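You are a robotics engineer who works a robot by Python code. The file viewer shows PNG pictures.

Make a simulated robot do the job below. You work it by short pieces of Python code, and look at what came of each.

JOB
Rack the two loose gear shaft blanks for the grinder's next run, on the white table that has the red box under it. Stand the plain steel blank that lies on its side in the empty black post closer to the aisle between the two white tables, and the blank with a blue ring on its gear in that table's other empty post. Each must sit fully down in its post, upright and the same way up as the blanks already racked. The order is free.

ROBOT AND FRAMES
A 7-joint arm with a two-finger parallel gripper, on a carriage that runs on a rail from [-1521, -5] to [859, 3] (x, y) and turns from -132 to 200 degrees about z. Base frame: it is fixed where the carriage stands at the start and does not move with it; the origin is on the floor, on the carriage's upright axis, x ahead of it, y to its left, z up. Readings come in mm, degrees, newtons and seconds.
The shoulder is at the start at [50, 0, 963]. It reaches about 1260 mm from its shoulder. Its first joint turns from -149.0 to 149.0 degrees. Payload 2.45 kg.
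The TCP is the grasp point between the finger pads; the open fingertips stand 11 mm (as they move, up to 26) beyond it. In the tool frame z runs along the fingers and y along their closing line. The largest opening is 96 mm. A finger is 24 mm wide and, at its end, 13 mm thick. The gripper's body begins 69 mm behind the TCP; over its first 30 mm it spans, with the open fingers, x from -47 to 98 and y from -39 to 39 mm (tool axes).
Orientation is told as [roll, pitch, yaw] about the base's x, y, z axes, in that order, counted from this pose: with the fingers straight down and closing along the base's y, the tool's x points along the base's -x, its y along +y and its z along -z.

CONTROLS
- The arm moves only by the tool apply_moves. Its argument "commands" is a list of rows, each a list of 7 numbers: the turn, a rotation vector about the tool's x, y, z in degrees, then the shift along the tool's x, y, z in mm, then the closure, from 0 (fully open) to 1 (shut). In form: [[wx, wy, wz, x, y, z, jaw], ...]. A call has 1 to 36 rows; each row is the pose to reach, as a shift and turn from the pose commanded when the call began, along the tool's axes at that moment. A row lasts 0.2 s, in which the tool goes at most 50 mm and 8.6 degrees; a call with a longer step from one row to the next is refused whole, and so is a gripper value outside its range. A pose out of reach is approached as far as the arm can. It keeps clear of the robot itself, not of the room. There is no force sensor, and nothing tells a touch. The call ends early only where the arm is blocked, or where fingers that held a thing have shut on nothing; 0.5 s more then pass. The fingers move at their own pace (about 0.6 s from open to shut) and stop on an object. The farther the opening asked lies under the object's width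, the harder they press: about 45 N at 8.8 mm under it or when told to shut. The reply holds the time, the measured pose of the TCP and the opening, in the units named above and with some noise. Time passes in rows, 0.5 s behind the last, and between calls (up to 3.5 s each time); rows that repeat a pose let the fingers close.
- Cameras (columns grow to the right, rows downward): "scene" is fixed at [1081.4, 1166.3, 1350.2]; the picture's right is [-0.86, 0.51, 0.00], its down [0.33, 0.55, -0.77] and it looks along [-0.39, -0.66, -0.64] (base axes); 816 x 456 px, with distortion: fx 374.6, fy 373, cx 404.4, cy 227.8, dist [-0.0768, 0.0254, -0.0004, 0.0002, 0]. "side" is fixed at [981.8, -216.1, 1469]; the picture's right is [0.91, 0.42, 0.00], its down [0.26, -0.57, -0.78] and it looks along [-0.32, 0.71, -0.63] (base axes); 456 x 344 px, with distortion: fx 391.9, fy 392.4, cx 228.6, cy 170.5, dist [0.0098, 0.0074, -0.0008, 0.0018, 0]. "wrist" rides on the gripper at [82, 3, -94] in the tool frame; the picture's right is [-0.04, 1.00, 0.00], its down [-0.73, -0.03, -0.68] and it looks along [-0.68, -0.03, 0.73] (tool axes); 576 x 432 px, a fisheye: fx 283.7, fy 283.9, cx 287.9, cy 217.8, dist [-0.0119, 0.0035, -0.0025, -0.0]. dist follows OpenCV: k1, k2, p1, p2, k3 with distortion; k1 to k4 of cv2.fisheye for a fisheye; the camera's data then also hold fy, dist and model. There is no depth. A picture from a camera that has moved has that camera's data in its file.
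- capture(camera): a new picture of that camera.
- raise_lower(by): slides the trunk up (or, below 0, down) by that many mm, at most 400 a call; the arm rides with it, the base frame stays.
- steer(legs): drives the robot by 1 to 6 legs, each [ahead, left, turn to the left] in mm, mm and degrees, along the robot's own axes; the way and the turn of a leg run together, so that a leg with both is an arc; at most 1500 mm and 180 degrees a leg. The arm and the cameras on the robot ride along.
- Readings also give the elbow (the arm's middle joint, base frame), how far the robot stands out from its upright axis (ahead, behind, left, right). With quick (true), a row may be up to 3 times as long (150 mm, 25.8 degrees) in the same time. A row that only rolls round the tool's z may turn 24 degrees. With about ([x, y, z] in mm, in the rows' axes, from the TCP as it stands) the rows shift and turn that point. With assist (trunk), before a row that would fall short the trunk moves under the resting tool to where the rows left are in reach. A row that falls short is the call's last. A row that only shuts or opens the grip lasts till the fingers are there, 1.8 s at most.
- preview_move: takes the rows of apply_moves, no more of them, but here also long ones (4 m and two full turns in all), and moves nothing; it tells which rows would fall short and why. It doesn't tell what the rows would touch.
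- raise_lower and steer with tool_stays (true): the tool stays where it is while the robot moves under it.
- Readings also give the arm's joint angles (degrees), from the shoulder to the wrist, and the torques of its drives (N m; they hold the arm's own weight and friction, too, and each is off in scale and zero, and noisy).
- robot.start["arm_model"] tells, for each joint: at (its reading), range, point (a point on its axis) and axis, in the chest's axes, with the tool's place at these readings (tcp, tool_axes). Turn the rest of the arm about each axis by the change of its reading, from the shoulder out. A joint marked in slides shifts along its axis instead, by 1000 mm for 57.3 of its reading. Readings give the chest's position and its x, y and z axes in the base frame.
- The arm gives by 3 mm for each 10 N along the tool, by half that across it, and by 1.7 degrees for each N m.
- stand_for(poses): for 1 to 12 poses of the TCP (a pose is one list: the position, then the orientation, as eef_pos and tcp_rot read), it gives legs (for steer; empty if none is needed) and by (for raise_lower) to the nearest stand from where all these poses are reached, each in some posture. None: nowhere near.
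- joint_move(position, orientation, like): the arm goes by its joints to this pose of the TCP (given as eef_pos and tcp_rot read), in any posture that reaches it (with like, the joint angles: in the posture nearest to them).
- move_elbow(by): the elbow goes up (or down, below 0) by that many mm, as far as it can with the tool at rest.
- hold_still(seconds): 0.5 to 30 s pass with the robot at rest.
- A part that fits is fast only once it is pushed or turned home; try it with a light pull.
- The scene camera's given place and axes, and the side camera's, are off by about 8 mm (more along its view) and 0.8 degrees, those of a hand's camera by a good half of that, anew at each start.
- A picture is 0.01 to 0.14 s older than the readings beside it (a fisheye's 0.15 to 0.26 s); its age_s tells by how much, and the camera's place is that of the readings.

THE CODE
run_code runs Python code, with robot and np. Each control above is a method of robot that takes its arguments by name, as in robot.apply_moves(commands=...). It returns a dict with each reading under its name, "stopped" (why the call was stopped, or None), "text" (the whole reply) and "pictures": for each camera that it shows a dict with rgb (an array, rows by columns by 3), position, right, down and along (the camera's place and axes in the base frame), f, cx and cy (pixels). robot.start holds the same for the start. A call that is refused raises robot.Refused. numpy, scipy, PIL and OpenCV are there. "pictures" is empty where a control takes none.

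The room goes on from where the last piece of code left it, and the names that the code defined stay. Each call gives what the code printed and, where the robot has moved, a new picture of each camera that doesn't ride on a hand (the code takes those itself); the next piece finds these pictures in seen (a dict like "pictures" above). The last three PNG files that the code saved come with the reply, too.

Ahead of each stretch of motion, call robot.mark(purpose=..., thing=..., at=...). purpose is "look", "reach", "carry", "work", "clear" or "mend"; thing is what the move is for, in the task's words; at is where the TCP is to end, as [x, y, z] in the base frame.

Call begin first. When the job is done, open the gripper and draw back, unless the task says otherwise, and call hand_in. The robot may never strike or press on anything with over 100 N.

Request:
begin()

```text
The code runs in /workdir/runs/start0.
time_s: 0.0
eef_pos: [608.1, -8.9, 1005.8]
tcp_rot: [0.0, 0.0, 0.1]
opening: 95.9
joint angles: [1.0, 115.0, 4.4, 4.4, 0.0, -115.0, -1.0]
joint torques: [-0.07, 16.14, 18.92, 11.77, 0.04, -0.11, 0.18]
elbow: [516.7, -6.6, 1184.6]
trunk travel left (down, up): [-468.0, 242.0]
robot x, y, heading: [0.2, 3.5, -0.2]
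stands out: [1070.0, 1731.0, 331.0, 219.0]
chest position: [0.2, -0.4, 963.4]
chest axes: [[1.0, 0.0, 0.0], [0.0, 1.0, 0.0], [0.0, 0.0, 1.0]]
at 0 s; pictures: scene, side
```

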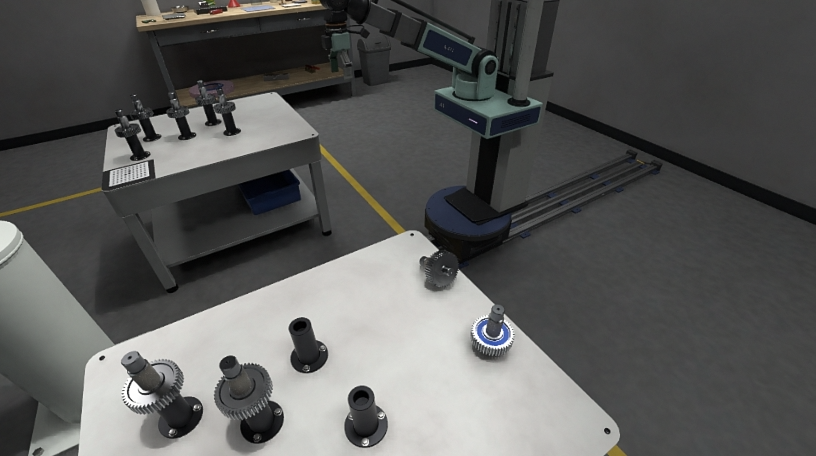

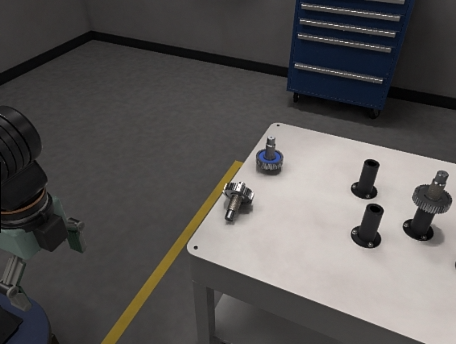

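```python
import numpy as np, cv2, json
from PIL import Image
S=robot.start
print(S.keys())
print(S['text'])
print(json.dumps(S['arm_model'],default=lambda x: np.array(x).tolist()))
def sv(p,name,box=None,k=3):
    a=p['rgb'] if isinstance(p,dict) else p
    if box: a=a[box[1]:box[3],box[0]:box[2]]
    a=cv2.resize(np.ascontiguousarray(a),None,fx=k,fy=k,interpolation=cv2.INTER_CUBIC)
    Image.fromarray(a).save(name)
for n,p in S['pictures'].items(): print(n,{k:v for k,v in p.items() if k!='rgb'})
r=robot.capture(camera='wrist'); w0=r['pictures']['wrist']; print({k:v for k,v in w0.items() if k!='rgb'})
sv(S['pictures']['scene'],'a.png',None,2)
sv(S['pictures']['side'],'b.png',None,3)
sv(w0,'c.png',None,2)
```

```text
dict_keys(['stopped', 'text', 'time_s', 'eef_pos', 'tcp_rot', 'opening', 'joint angles', 'joint torques', 'elbow', 'trunk travel left (down, up)', 'robot x, y, heading', 'stands out', 'chest position', 'chest axes', 'pictures', 'arm_model'])
time_s: 0.0
eef_pos: [608.1, -8.9, 1005.8]
tcp_rot: [0.0, 0.0, 0.1]
opening: 95.9
joint angles: [1.0, 115.0, 4.4, 4.4, 0.0, -115.0, -1.0]
joint torques: [-0.07, 16.14, 18.92, 11.77, 0.04, -0.11, 0.18]
elbow: [516.7, -6.6, 1184.6]
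trunk travel left (down, up): [-468.0, 242.0]
robot x, y, heading: [0.2, 3.5, -0.2]
stands out: [1070.0, 1731.0, 331.0, 219.0]
chest position: [0.2, -0.4, 963.4]
chest axes: [[1.0, 0.0, 0.0], [0.0, 1.0, 0.0], [0.0, 0.0, 1.0]]
{"at": [1.03, 115.0, 4.44, 4.44, 0.0, -115.0, -1.01], "range": [[-147.0, 147.0], [38.0, 138.0], [0.0, 17.0], [0.0, 17.0], [-164.0, 164.0], [-115.0, 115.0], [-172.0, 172.0]], "point": [[50.0, 0.0, -130.0], [50.0, 0.0, 0.0], [428.3, -6.8, 176.5], [516.7, -8.4, 217.7], [516.7, -8.4, 217.7], [607.3, -10.0, 260.0], [607.3, -10.0, 195.0]], "axis": [[0.0, 0.0, -1.0], [-0.0179, -0.9998, 0.0], [0.9061, -0.0162, 0.4227], [0.9061, -0.0162, 0.4227], [0.9061, -0.0162, 0.4227], [-0.0179, -0.9998, 0.0], [0.0, 0.0, -1.0]], "slides": [false, false, true, true, false, false, false], "tcp": [607.3, -10.0, 43.4], "tool_axes": [[-1.0, 0.0002, 0.0], [0.0002, 1.0, 0.0], [0.0, 0.0, -1.0]]}
scene {'position': array([1081.4, 1166.3, 1350.2]), 'right': array([-0.858 ,  0.5137,  0.    ]), 'down': array([ 0.3291,  0.5496, -0.7678]), 'along': array([-0.3944, -0.6588, -0.6406]), 'f': 374.6, 'cx': 404.4, 'cy': 227.8, 'fy': 373.0, 'dist': array([-0.0768,  0.0254, -0.0004,  0.0002,  0.    ]), 'model': 'radial', 'age_s': 0.068}
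wrist {'position': array([ 524.5,   -7.4, 1100.2]), 'right': array([ 3.940e-02,  9.992e-01, -3.000e-04]), 'down': array([ 0.7343, -0.0288,  0.6783]), 'along': array([ 0.6777, -0.0268, -0.7349]), 'f': 283.7, 'cx': 287.9, 'cy': 217.8, 'fy': 283.9, 'dist': array([-0.0119,  0.0035, -0.0025, -0.    ]), 'model': 'fisheye', 'age_s': 0.179}
side {'position': array([ 981.8, -216.1, 1469. ]), 'right': array([0.9088, 0.4171, 0.    ]), 'down': array([ 0.2624, -0.5717, -0.7774]), 'along': array([-0.3243,  0.7065, -0.629 ]), 'f': 391.9, 'cx': 228.6, 'cy': 170.5, 'fy': 392.4, 'dist': array([ 0.0098,  0.0074, -0.0008,  0.0018,  0.    ]), 'model': 'radial', 'age_s': 0.098}
{'position': array([ 524.5,   -7.4, 1100.2]), 'right': array([ 3.940e-02,  9.992e-01, -3.000e-04]), 'down': array([ 0.7343, -0.0288,  0.6783]), 'along': array([ 0.6777, -0.0268, -0.7349]), 'f': 283.7, 'cx': 287.9, 'cy': 217.8, 'fy': 283.9, 'dist': array([-0.0119,  0.0035, -0.0025, -0.    ]), 'model': 'fisheye', 'age_s': 0.179}
at 0 s; pictures: a.png, b.png, c.png
```

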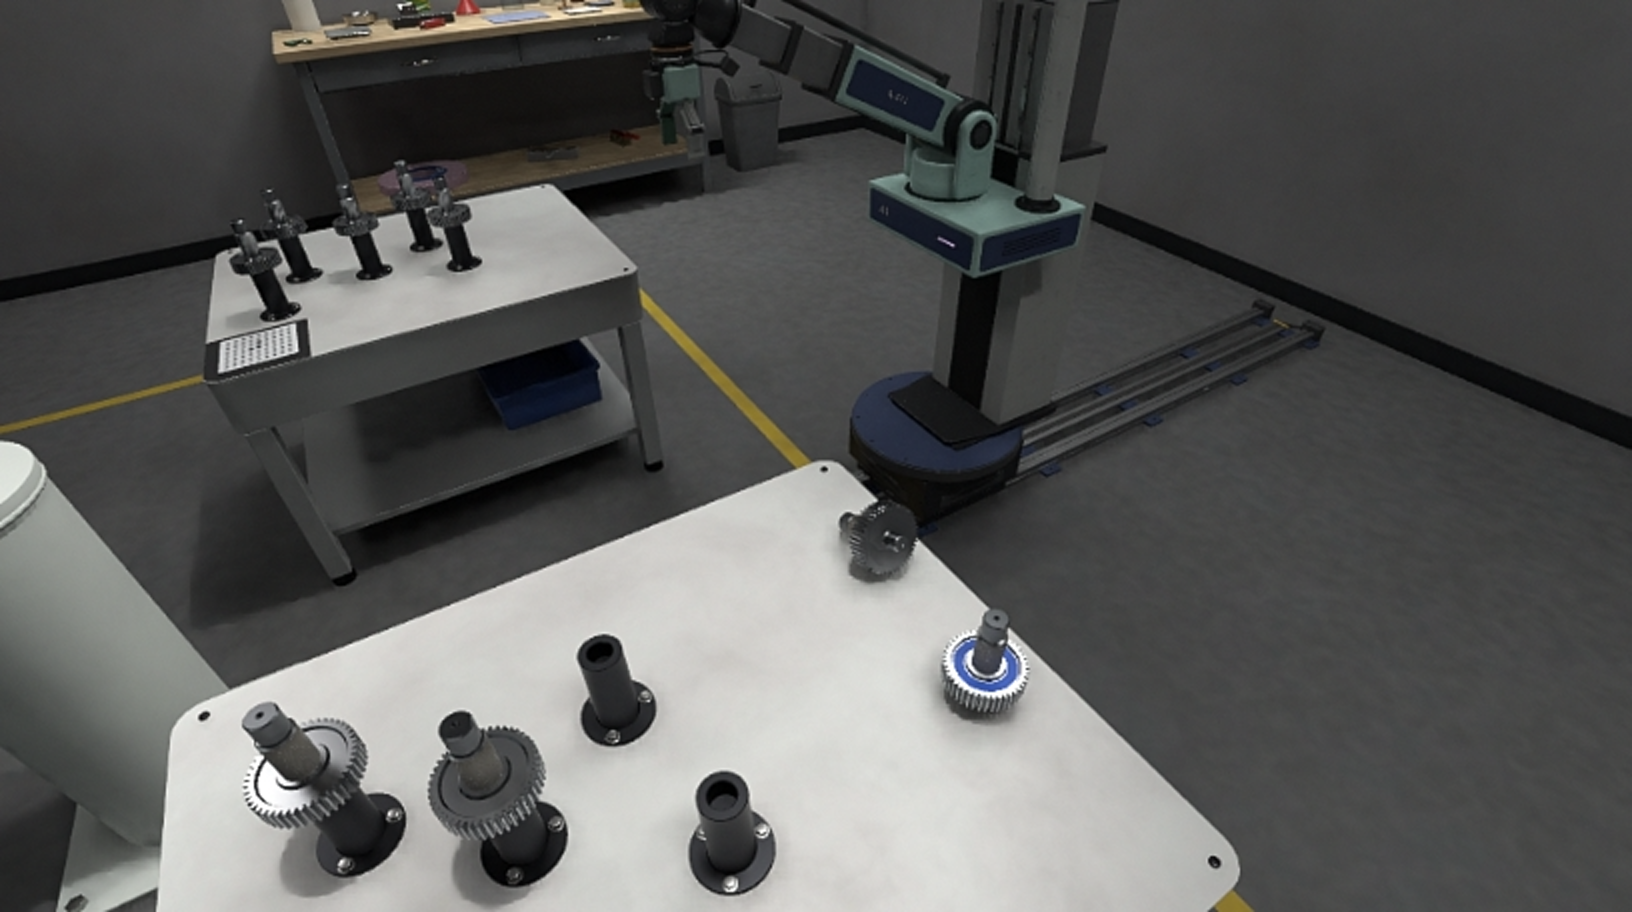

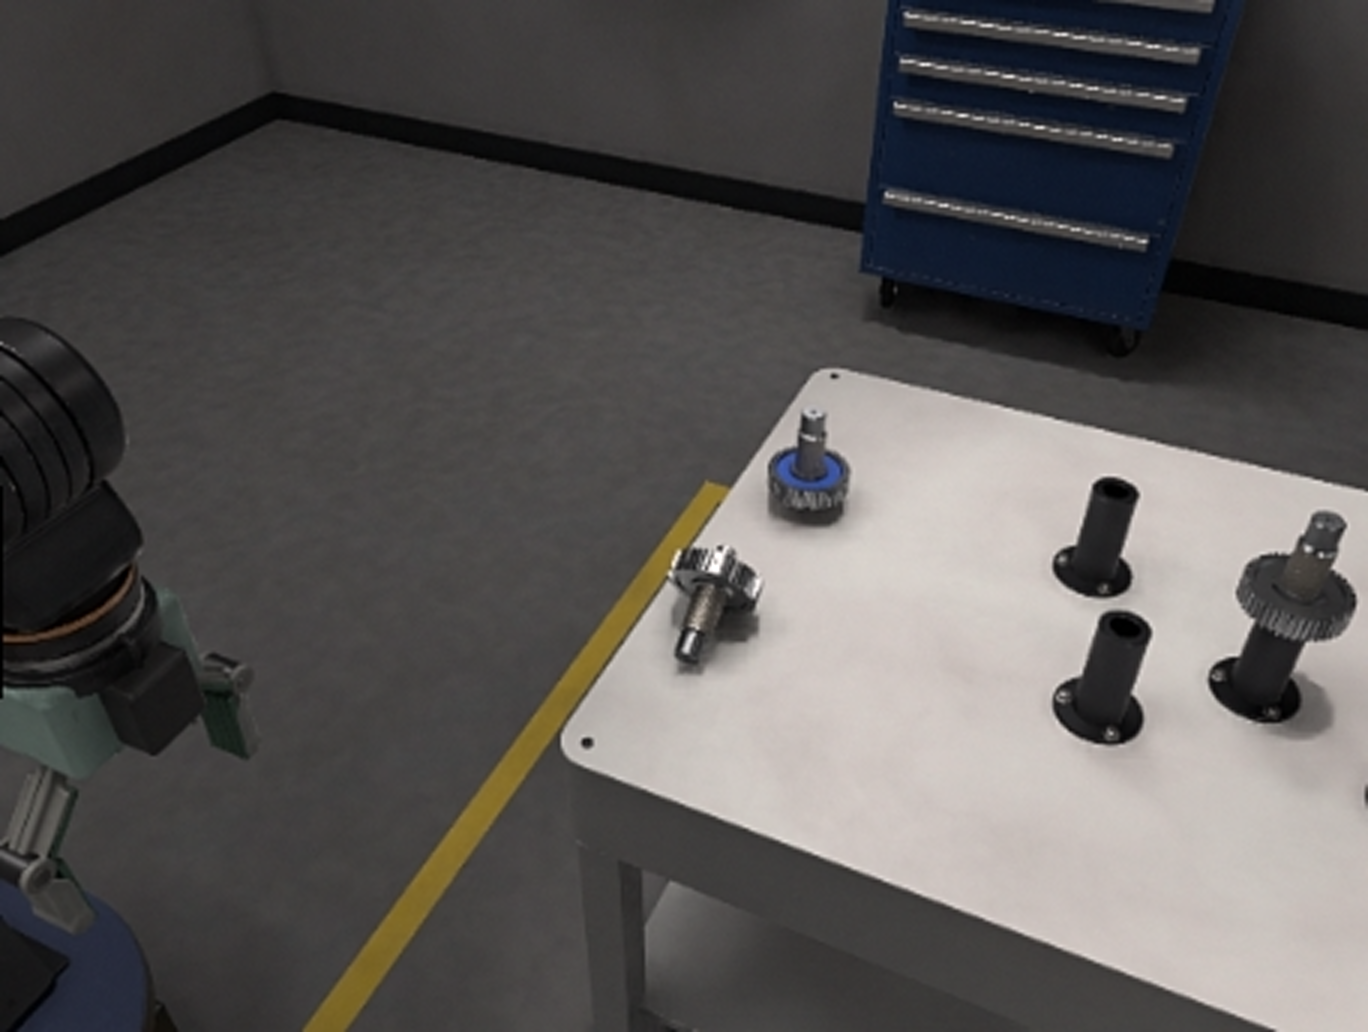

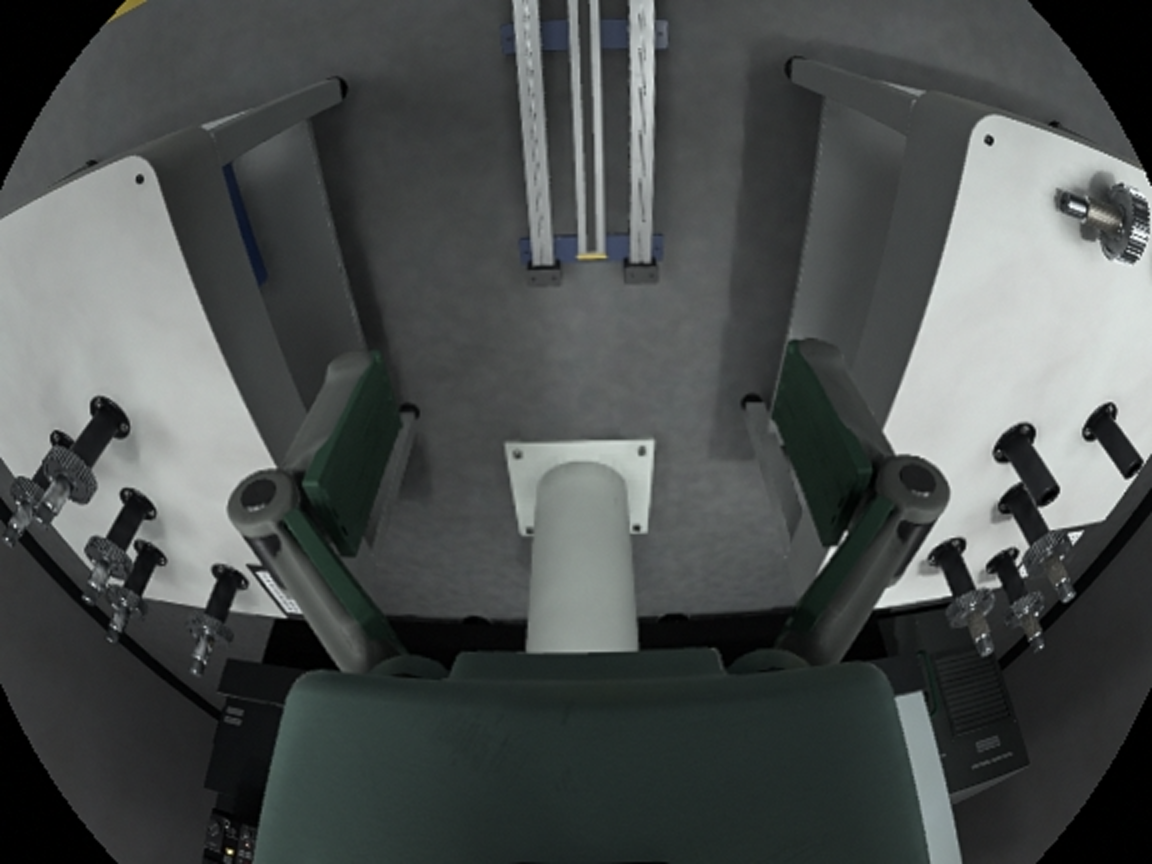

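```python
def avg(cam,n=8):
    ps=[robot.capture(camera=cam)['pictures'][cam] for _ in range(n)]
    p=dict(ps[-1]); p['rgb']=np.clip(np.mean([q['rgb'].astype(float) for q in ps],0)+.5,0,255).astype(np.uint8)
    for k in ['position','right','down','along']: p[k]=np.mean([q[k] for q in ps],0)
    return p
sc0=avg('scene'); sd0=avg('side'); w0=avg('wrist')
def crop(p,box,k=8,g=0.7,grid=10):
    a=p['rgb'] if isinstance(p,dict) else p
    a=a[box[1]:box[3],box[0]:box[2]]
    a=(255*(a/255.)**g).astype(np.uint8)
    a=cv2.resize(a,None,fx=k,fy=k,interpolation=cv2.INTER_CUBIC)
    if grid:
        for x in range(-(-box[0]//grid)*grid,box[2],grid):
            X=int((x-box[0]+.5)*k); cv2.line(a,(X,0),(X,8),(255,0,0),1); cv2.putText(a,str(x),(X-12,20),0,.4,(255,0,0),1)
        for y in range(-(-box[1]//grid)*grid,box[3],grid):
            Y=int((y-box[1]+.5)*k); cv2.line(a,(0,Y),(8,Y),(255,0,0),1); cv2.putText(a,str(y),(10,Y+4),0,.4,(255,0,0),1)
    return a
def hs(ims,name):
    h=max(i.shape[0] for i in ims)
    Image.fromarray(np.hstack([np.pad(i,((0,h-i.shape[0]),(0,4),(0,0))) for i in ims])).save(name)
hs([crop(sc0,(405,235,475,305),10),crop(sc0,(460,295,530,365),10)],'a.png')
hs([crop(sd0,(210,170,270,230),12),crop(sd0,(240,125,300,185),12)],'b.png')
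hs([crop(w0,(516,75,576,145),10),crop(sc0,(110,340,300,456),5)],'c.png')
print(robot.capture(camera='side')['text'])
```

```text
taken
at 0 s; pictures: a.png, b.png, c.png
```

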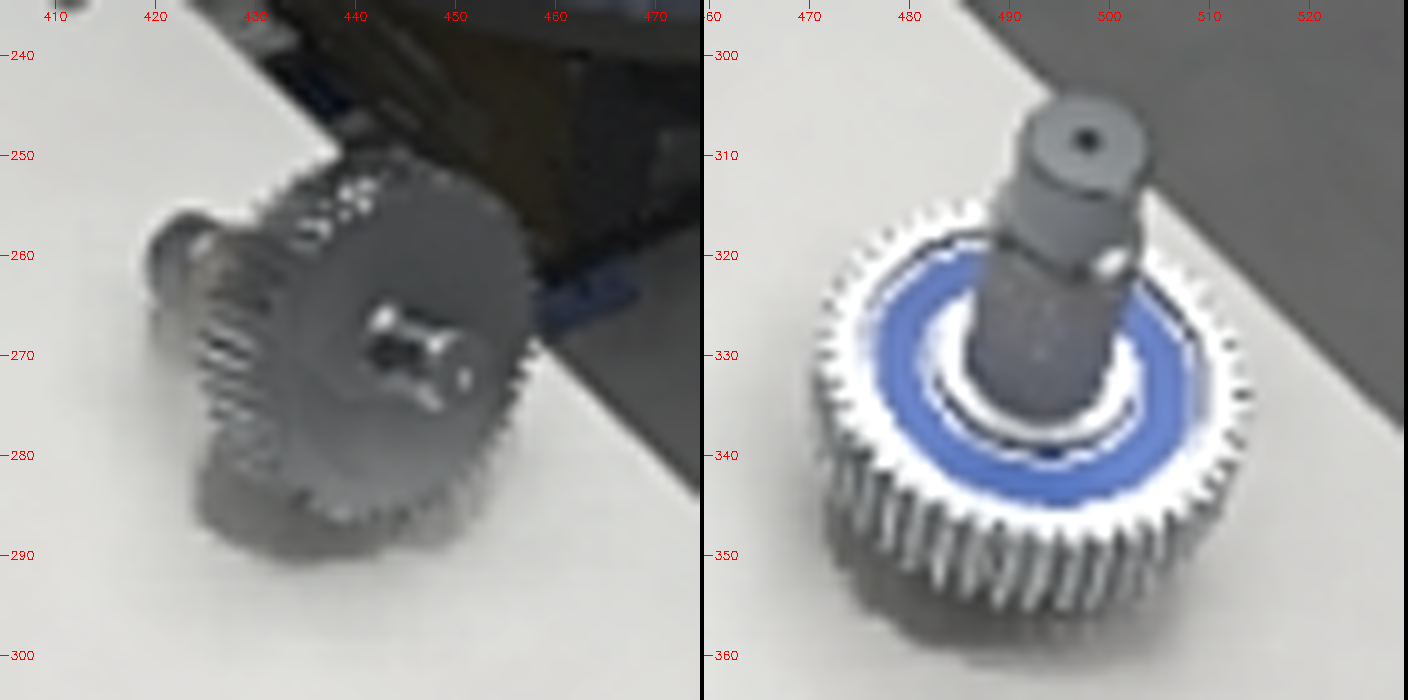

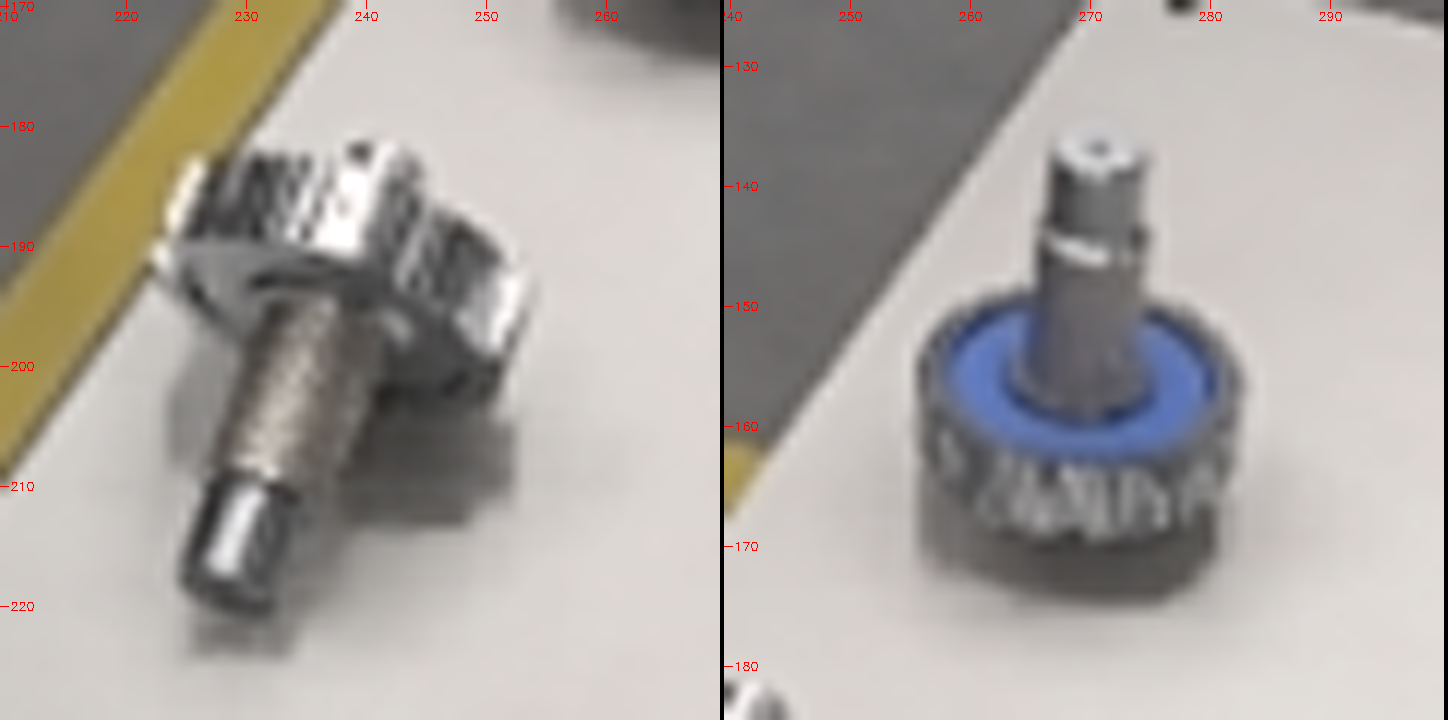

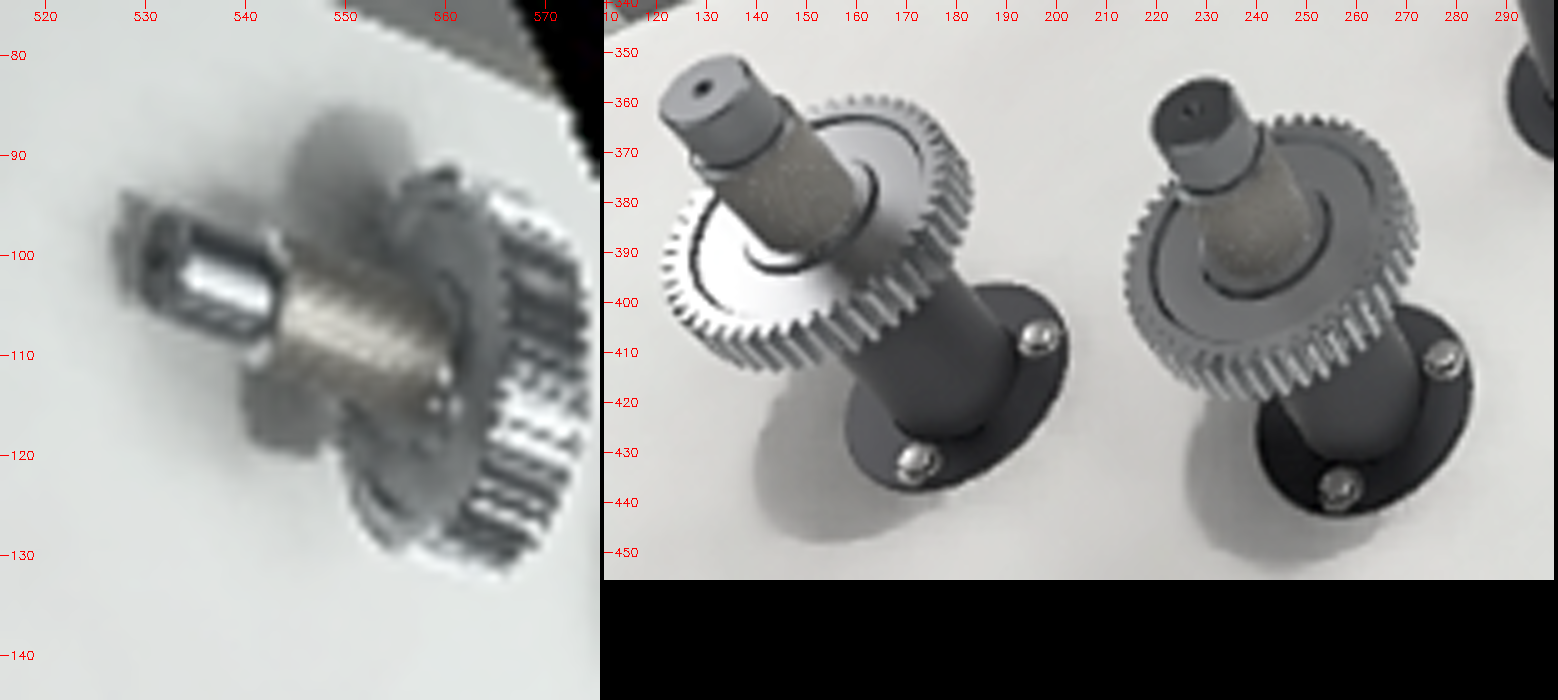

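```python
hs([crop(sc0,(275,305,345,385),9,.5),crop(sc0,(330,376,400,456),9,.5)],'a.png')
hs([crop(sd0,(340,150,456,255),9,.5)],'b.png')
hs([crop(w0,(460,190,576,335),7,.5)],'c.png')
def blob(p,u,v,r=5):
    a=p['rgb'].astype(float).mean(2)
    u0,v0=int(round(u)),int(round(v))
    w=a[v0-r:v0+r+1,u0-r:u0+r+1]
    m=np.clip(np.median(w)-w-10,0,None)
    yy,xx=np.mgrid[-r:r+1,-r:r+1]; m=m*(xx**2+yy**2<=r*r)
    return (round(u0+(m*xx).sum()/m.sum(),2),round(v0+(m*yy).sum()/m.sum(),2))
print(blob(sc0,412,234,3),blob(sc0,607,431),blob(sc0,102,358),blob(sc0,313,134,2),blob(sc0,272,93,2))
print(blob(sd0,195,247,4),blob(sd0,278,125,2))
print(blob(w0,494,70,4),blob(w0,70,89,4))
```

```text
(np.float64(411.6), np.float64(234.18)) (np.float64(606.8), np.float64(430.49)) (np.float64(101.51), np.float64(357.64)) (np.float64(312.48), np.float64(134.3)) (np.float64(271.52), np.float64(91.82))
(np.float64(195.26), np.float64(247.14)) (np.float64(277.65), np.float64(124.88))
(np.float64(494.11), np.float64(69.7)) (np.float64(69.42), np.float64(89.19))
at 0 s; pictures: a.png, b.png, c.png
```

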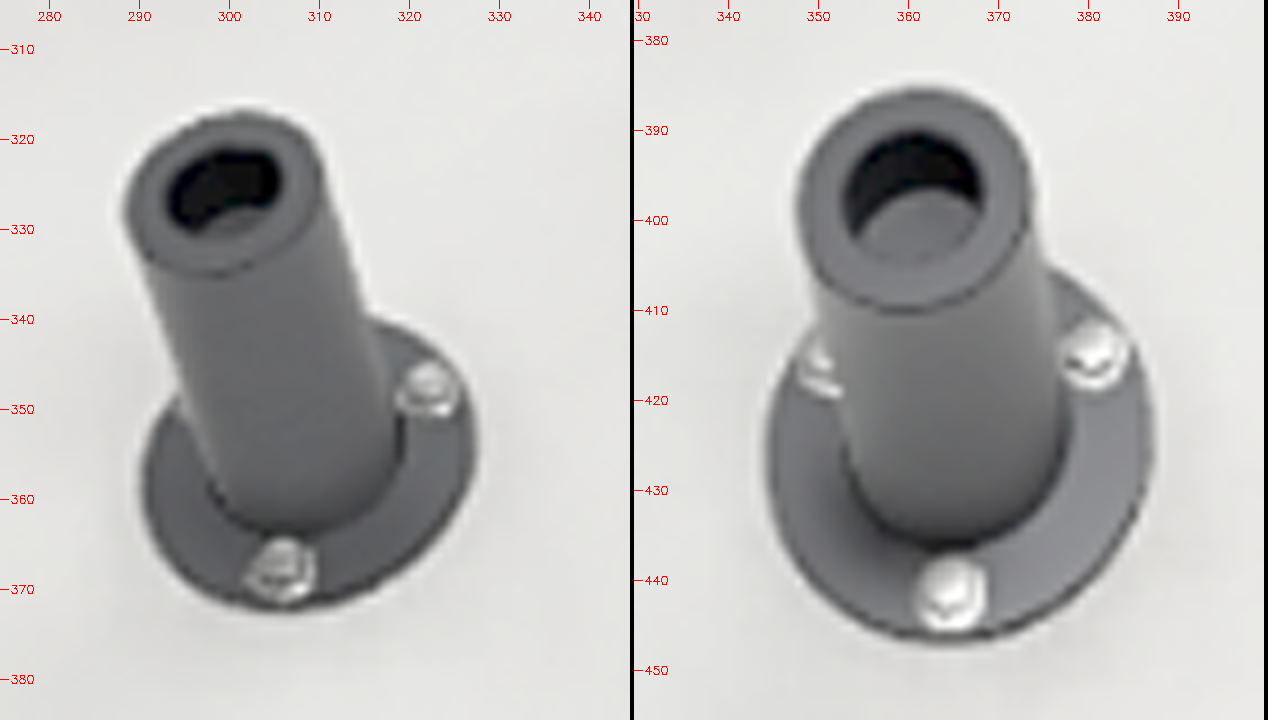

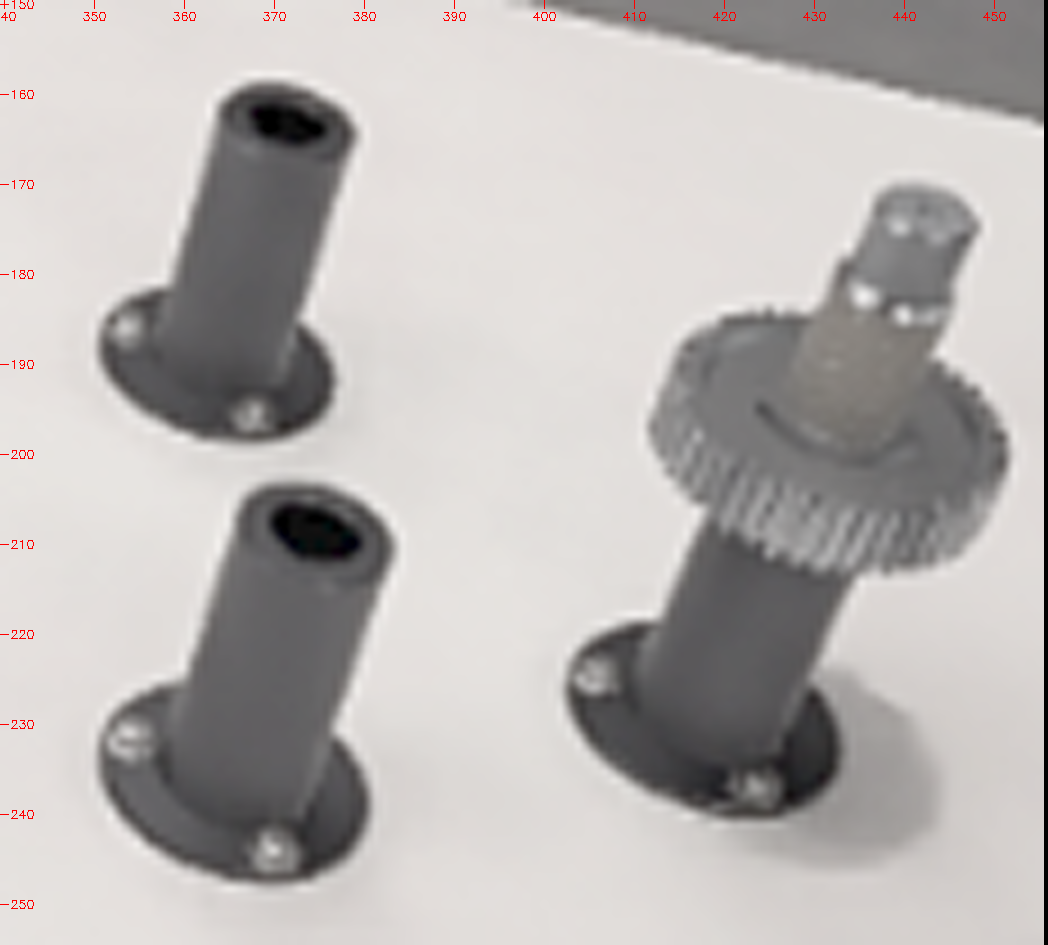

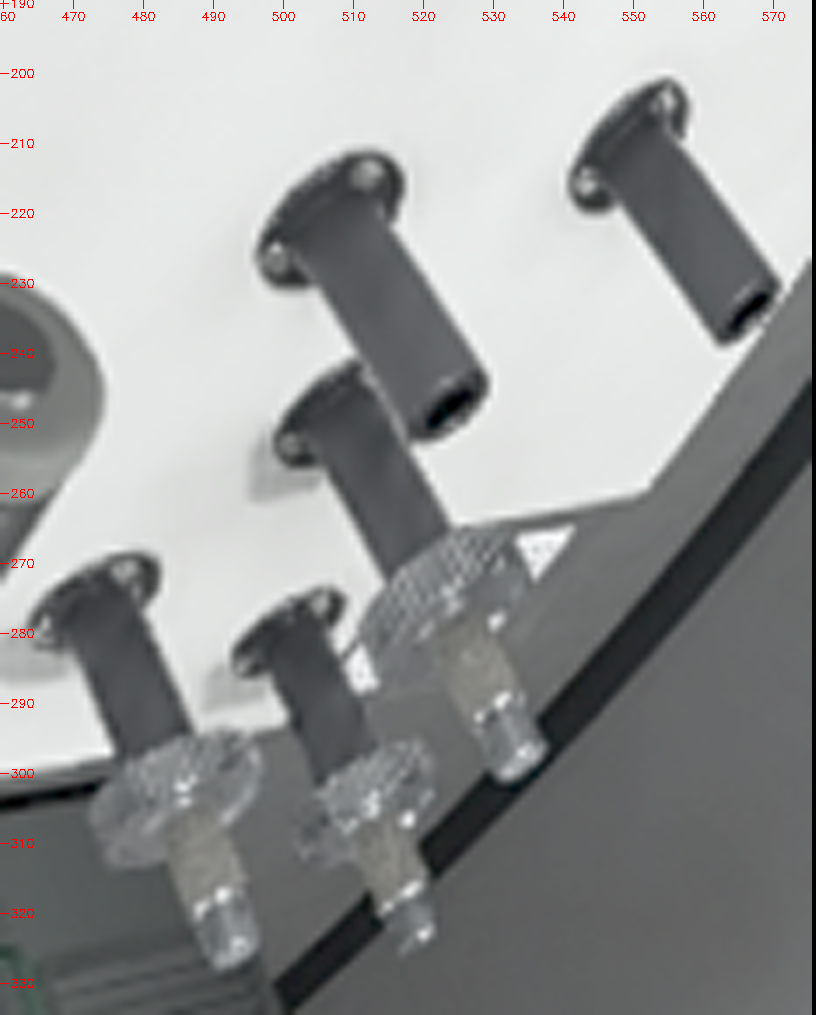

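```python
from scipy.spatial.transform import Rotation as Rot
from scipy.optimize import least_squares
np.set_printoptions(precision=2,suppress=True,linewidth=160)
def Rc(p):
    M=np.array([p['right'],p['down'],p['along']]).T
    U,_,V=np.linalg.svd(M); return U@V
def adj(p,d):
    q=dict(p); R=Rc(p); q['position']=np.array(p['position'])+R@d[:3]
    R=R@Rot.from_rotvec(np.radians(d[3:6])).as_matrix()
    q['right'],q['down'],q['along']=R.T; return q
def proj(p,X):
    X=np.atleast_2d(np.array(X,float)); c=(X-p['position'])@Rc(p); d=p['dist']
    if p['model']=='fisheye':
        r=np.hypot(c[:,0],c[:,1])+1e-12; th=np.arctan2(r,c[:,2])
        t=th*(1+d[0]*th**2+d[1]*th**4+d[2]*th**6+d[3]*th**8)
        x,y=t*c[:,0]/r,t*c[:,1]/r
    else:
        a,b=c[:,0]/c[:,2],c[:,1]/c[:,2]; r2=a*a+b*b; k=1+d[0]*r2+d[1]*r2**2+d[4]*r2**3
        x=a*k+2*d[2]*a*b+d[3]*(r2+2*a*a); y=b*k+d[2]*(r2+2*b*b)+2*d[3]*a*b
    return np.c_[p['f']*x+p['cx'],p['fy']*y+p['cy']]
def ray(p,uv):
    K=np.array([[p['f'],0,p['cx']],[0,p['fy'],p['cy']],[0,0,1]]); u=np.array(uv,float).reshape(1,1,2)
    n=(cv2.fisheye.undistortPoints(u,K,np.array(p['dist'])) if p['model']=='fisheye' else cv2.undistortPoints(u,K,np.array(p['dist']))).ravel()
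    v=Rc(p)@np.r_[n,1]; return v/np.linalg.norm(v)
def tri(obs):
    A=np.zeros((3,3));b=np.zeros(3)
    for p,uv in obs:
        d=ray(p,uv);M=np.eye(3)-np.outer(d,d);A+=M;b+=M@p['position']
    return np.linalg.solve(A,b)
def onz(p,uv,z):
    d=ray(p,uv); return p['position']+d*(z-p['position'][2])/d[2]
P={'sc':sc0,'sd':sd0,'w0':w0}
O={'h1':{'sc':(411.6,234.18),'sd':(195.26,247.14),'w0':(494.11,69.7)},
'h2':{'sc':(606.8,430.49),'sd':(277.65,124.88)},
'h3':{'sc':(101.51,357.64)},
'g1':{'sc':(312.48,134.3),'w0':(69.42,89.19)},
'A':{'sc':(299.3,326),'sd':(374.5,208.8),'w0':(523.4,247.3)},
'B':{'sc':(360.6,397.5),'sd':(371.4,163.2),'w0':(566.3,234)},
'blue':{'sc':(497.7,308.5),'sd':(270.7,137)},
'r1':{'sc':(227.3,361.7),'sd':(442.3,173.3),'w0':(534.2,298.3)},
'r2':{'sc':(129.4,357.2),'w0':(492.7,325.6)},
'bA':{'sc':(322,347.5),'sd':(353.8,231.6),'w0':(512,214.3)},
'bA2':{'sd':(369.9,244),'w0':(498.9,226.6)},
'bB':{'sc':(380.3,414.5),'sd':(353.7,185.8),'w0':(554.7,204.3)},
'bB2':{'sd':(367.4,195.4),'w0':(543.5,216),'sc':(351.3,415.3)},
'br':{'sc':(277.3,410.7),'sd':(405.6,224.3)},
}
for k,o in O.items():
    if len(o)>1:
        X=tri([(P[c],uv) for c,uv in o.items()]); print(k,X,[proj(P[c],X)[0]-uv for c,uv in o.items()])
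def BA(extra=None,sig=0.4,verbose=True):
    keys=list(O)
    X0=[tri([(P[c],uv) for c,uv in O[k].items()]) if len(O[k])>1 else onz(P[list(O[k])[0]],list(O[k].values())[0],750) for k in keys]
    def un(x):
        D={'sc':x[:6],'sd':x[6:12],'w':x[12:18]}
        C={c:adj(P[c],D[c] if c in D else D['w']) for c in P}
        return D,C,dict(zip(keys,x[18:].reshape(-1,3)))
    def f(x):
        D,C,X=un(x)
        r=[D['sc']/[5,5,8,.5,.5,.5],D['sd']/[5,5,8,.5,.5,.5],D['w']/[2.7,2.7,4,.28,.28,.28]]
        for k in keys:
            for c,uv in O[k].items(): r.append((proj(C[c],X[k])[0]-uv)/sig)
        r.append(np.array([X['h1'][2]-X['h2'][2],X['h1'][2]-X['h3'][2],X['A'][2]-X['B'][2],X['r1'][2]-X['r2'][2]]+[X['bA'][2]-X[k][2] for k in ['bA2','bB','bB2','br']])/.3)
        if extra: r.append(extra(D,C,X))
        return np.concatenate(r)
    s=least_squares(f,np.r_[np.zeros(18),np.ravel(X0)],loss='soft_l1',f_scale=2)
    D,C,X=un(s.x); sd=np.sqrt(np.diag(np.linalg.inv(s.jac.T@s.jac)))
    if verbose:
        print('cost',s.cost,D,sd[:18])
        for i,k in enumerate(keys): print(k,X[k],sd[18+3*i:21+3*i],{c:proj(C[c],X[k])[0]-uv for c,uv in O[k].items()})
    return D,C,X
D,C,X=BA()
```

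```text
h1 [596.51 414.87 586.4 ] [array([ 2.37, -1.97]), array([3.11, 1.51]), array([-0.87, -0.73])]
h2 [ 591.75 1124.68  592.11] [array([ 0.95, -0.69]), array([0.4 , 0.38])]
g1 [ 599.44 -532.07  534.96] [array([-1.07, -0.58]), array([ 0.98, -2.2 ])]
A [1029.62  660.31  703.37] [array([ 1.2 , -1.45]), array([2.34, 0.34]), array([ 0.3 , -1.16])]
B [988.   863.9  706.74] [array([ 1.08, -1.56]), array([ 1.81, -0.11]), array([ 0.02, -1.03])]
blue [655.36 845.53 719.35] [array([ 1.9 , -1.46]), array([1.1 , 1.02])]
r1 [1163.45  751.38  810.66] [array([ 0.64, -1.79]), array([ 2.26, -0.48]), array([ 0.21, -1.48])]
r2 [1311.41  658.2   808.43] [array([-2.88, -1.25]), array([ 0.56, -1.29])]
bA [995.75 660.04 596.23] [array([ 1.16, -1.55]), array([2.56, 0.14]), array([ 0.06, -1.4 ])]
bA2 [1038.71  615.8   609.47] [array([-0.  ,  0.02]), array([0.02, 0.01])]
bB [954.62 865.08 599.65] [array([ 0.96, -1.52]), array([ 1.87, -0.25]), array([-0.16, -1.14])]
bB2 [1005.19  836.43  599.21] [array([ 2.25, -0.23]), array([ 0.07, -1.5 ]), array([ 0.68, -1.73])]
br [1128.81  754.14  594.71] [array([ 2.07, -0.81]), array([1.49, 0.38])]
cost 7.240884805654076 {'sc': array([ 2.  , -0.66, -0.13,  1.13,  0.02,  0.75]), 'sd': array([-0.01,  2.26, -1.02,  0.04,  0.09, -0.14]), 'w': array([ 0.27,  0.43,  0.06, -0.06, -0.08, -0.09])} [4.14 4.23 6.27 0.22 0.19 0.27 4.18 3.85 4.63 0.17 0.24 0.22 2.51 2.58 3.27 0.21 0.18 0.18]
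h1 [596.02 404.19 601.22] [3.55 3.42 4.42] {'sc': array([ 0.02, -0.05]), 'sd': array([0.11, 0.04]), 'w0': array([ 0.01, -0.06])}
h2 [ 595.32 1113.41  601.22] [4.9  6.13 4.42] {'sc': array([-0.04,  0.03]), 'sd': array([-0.08, -0.1 ])}
h3 [1449.32  404.71  601.22] [6.95 5.94 4.43] {'sc': array([-0., -0.])}
g1 [ 595.98 -479.14  599.44] [4.1  9.33 8.6 ] {'sc': array([-0.07, -0.03]), 'w0': array([ 0.01, -0.03])}
A [1025.23  647.8   712.63] [4.19 4.01 3.8 ] {'sc': array([0.1 , 0.04]), 'sd': array([-0.18,  0.11]), 'w0': array([0.08, 0.53])}
B [985.13 852.38 712.66] [4.34 4.74 3.81] {'sc': array([-0.02,  0.07]), 'sd': array([-0.12,  0.11]), 'w0': array([-0.02, -0.01])}
blue [655.81 837.12 727.83] [3.96 4.79 4.02] {'sc': array([-0.04,  0.03]), 'sd': array([-0.06, -0.05])}
r1 [1159.14  739.49  816.24] [4.49 4.39 3.66] {'sc': array([0.08, 0.09]), 'sd': array([-0.03, -0.04]), 'w0': array([-0.39, -0.11])}
r2 [1301.66  646.32  816.19] [5.08 4.38 3.68] {'sc': array([-0.13, -0.14]), 'w0': array([ 0.33, -0.03])}
bA [991.61 646.91 607.43] [4.33 4.06 4.18] {'sc': array([ 0.09, -0.13]), 'sd': array([ 0.1 , -0.15]), 'w0': array([-0.06,  0.14])}
bA2 [1041.51  617.63  607.42] [4.48 4.04 4.19] {'sd': array([-0.07,  0.06]), 'w0': array([0.1 , 0.13])}
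bB [952.02 852.42 607.45] [4.51 4.83 4.19] {'sc': array([-0.02,  0.03]), 'sd': array([-0.02, -0.09]), 'w0': array([-0.16, -0.11])}
bB2 [1001.91  823.81  607.43] [4.59 4.72 4.19] {'sd': array([ 0.24, -0.13]), 'w0': array([ 0.04, -0.41]), 'sc': array([-0.09, -0.06])}
br [1125.77  739.57  607.47] [4.85 4.48 4.19] {'sc': array([0.15, 0.06]), 'sd': array([0.1 , 0.23])}
at 0 s; pictures: none, as the robot has not moved
```

```python
def circ(c,ax,r,n=72):
    ax=np.array(ax,float);ax/=np.linalg.norm(ax)
    u=np.cross(ax,[1,0,0] if abs(ax[0])<.9 else [0,1,0]);u/=np.linalg.norm(u);v=np.cross(ax,u)
    t=np.linspace(0,2*np.pi,n,endpoint=False)
    return np.array(c)+r*(np.outer(np.cos(t),u)+np.outer(np.sin(t),v))
def over(p,box,k,curves,g=.7,col=(0,255,0)):
    a=crop(p,box,k,g)
    for c in curves:
        uv=(proj(p,c)-box[:2]+.5)*k-.5
        cv2.polylines(a,[np.round(uv*16).astype(np.int32)],True,col,1,cv2.LINE_AA,4)
    return a
sc,sd,wc=C['sc'],C['sd'],C['w0']
Z=np.array([0,0,1.])
# profile: (distance from top, radius)
prof=[(0,12.5),(26,12.5),(27,15),(78,15),(80,44),(104,44),(104,8),(127,8)]
def blank(top,ax,prof): 
    ax=np.array(ax,float)/np.linalg.norm(ax); return [circ(np.array(top)-ax*d,ax,r) for d,r in prof]
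def post(t): return [circ(t,Z,20),circ(t,Z,12),circ(t-Z*20,Z,12),circ([t[0],t[1],605],Z,40)]
hs([over(sc,(460,295,530,365),10,blank(X['blue'],Z,prof)),over(sd,(240,125,300,185),12,blank(X['blue'],Z,prof))],'a.png')
hs([over(sc,(330,376,400,456),9,post(X['B']),.5),over(sc,(205,345,295,450),7,blank(X['r1'],Z,prof)),over(sd,(400,160,456,245),8,blank(X['r1'],Z,prof))],'b.png')
T=tri([(sd,(227.8,218)),(wc,(531.5,100.5))]); print(T)
Bt=tri([(sd,(241.5,184.0)),(sc,(449.7,271.8))]); print(Bt,np.linalg.norm(T-Bt),(T-Bt)/np.linalg.norm(T-Bt))
cv=blank(T,T-Bt,prof)
hs([over(sc,(410,240,470,300),9,cv),over(sd,(210,170,270,230),9,cv),over(wc,(516,80,576,140),9,cv)],'c.png')
```

```text
[638.49 531.19 615.79]
[633.11 645.8  661.22] 123.40679613659628 [ 0.04 -0.93 -0.37]
at 0 s; pictures: a.png, b.png, c.png
```

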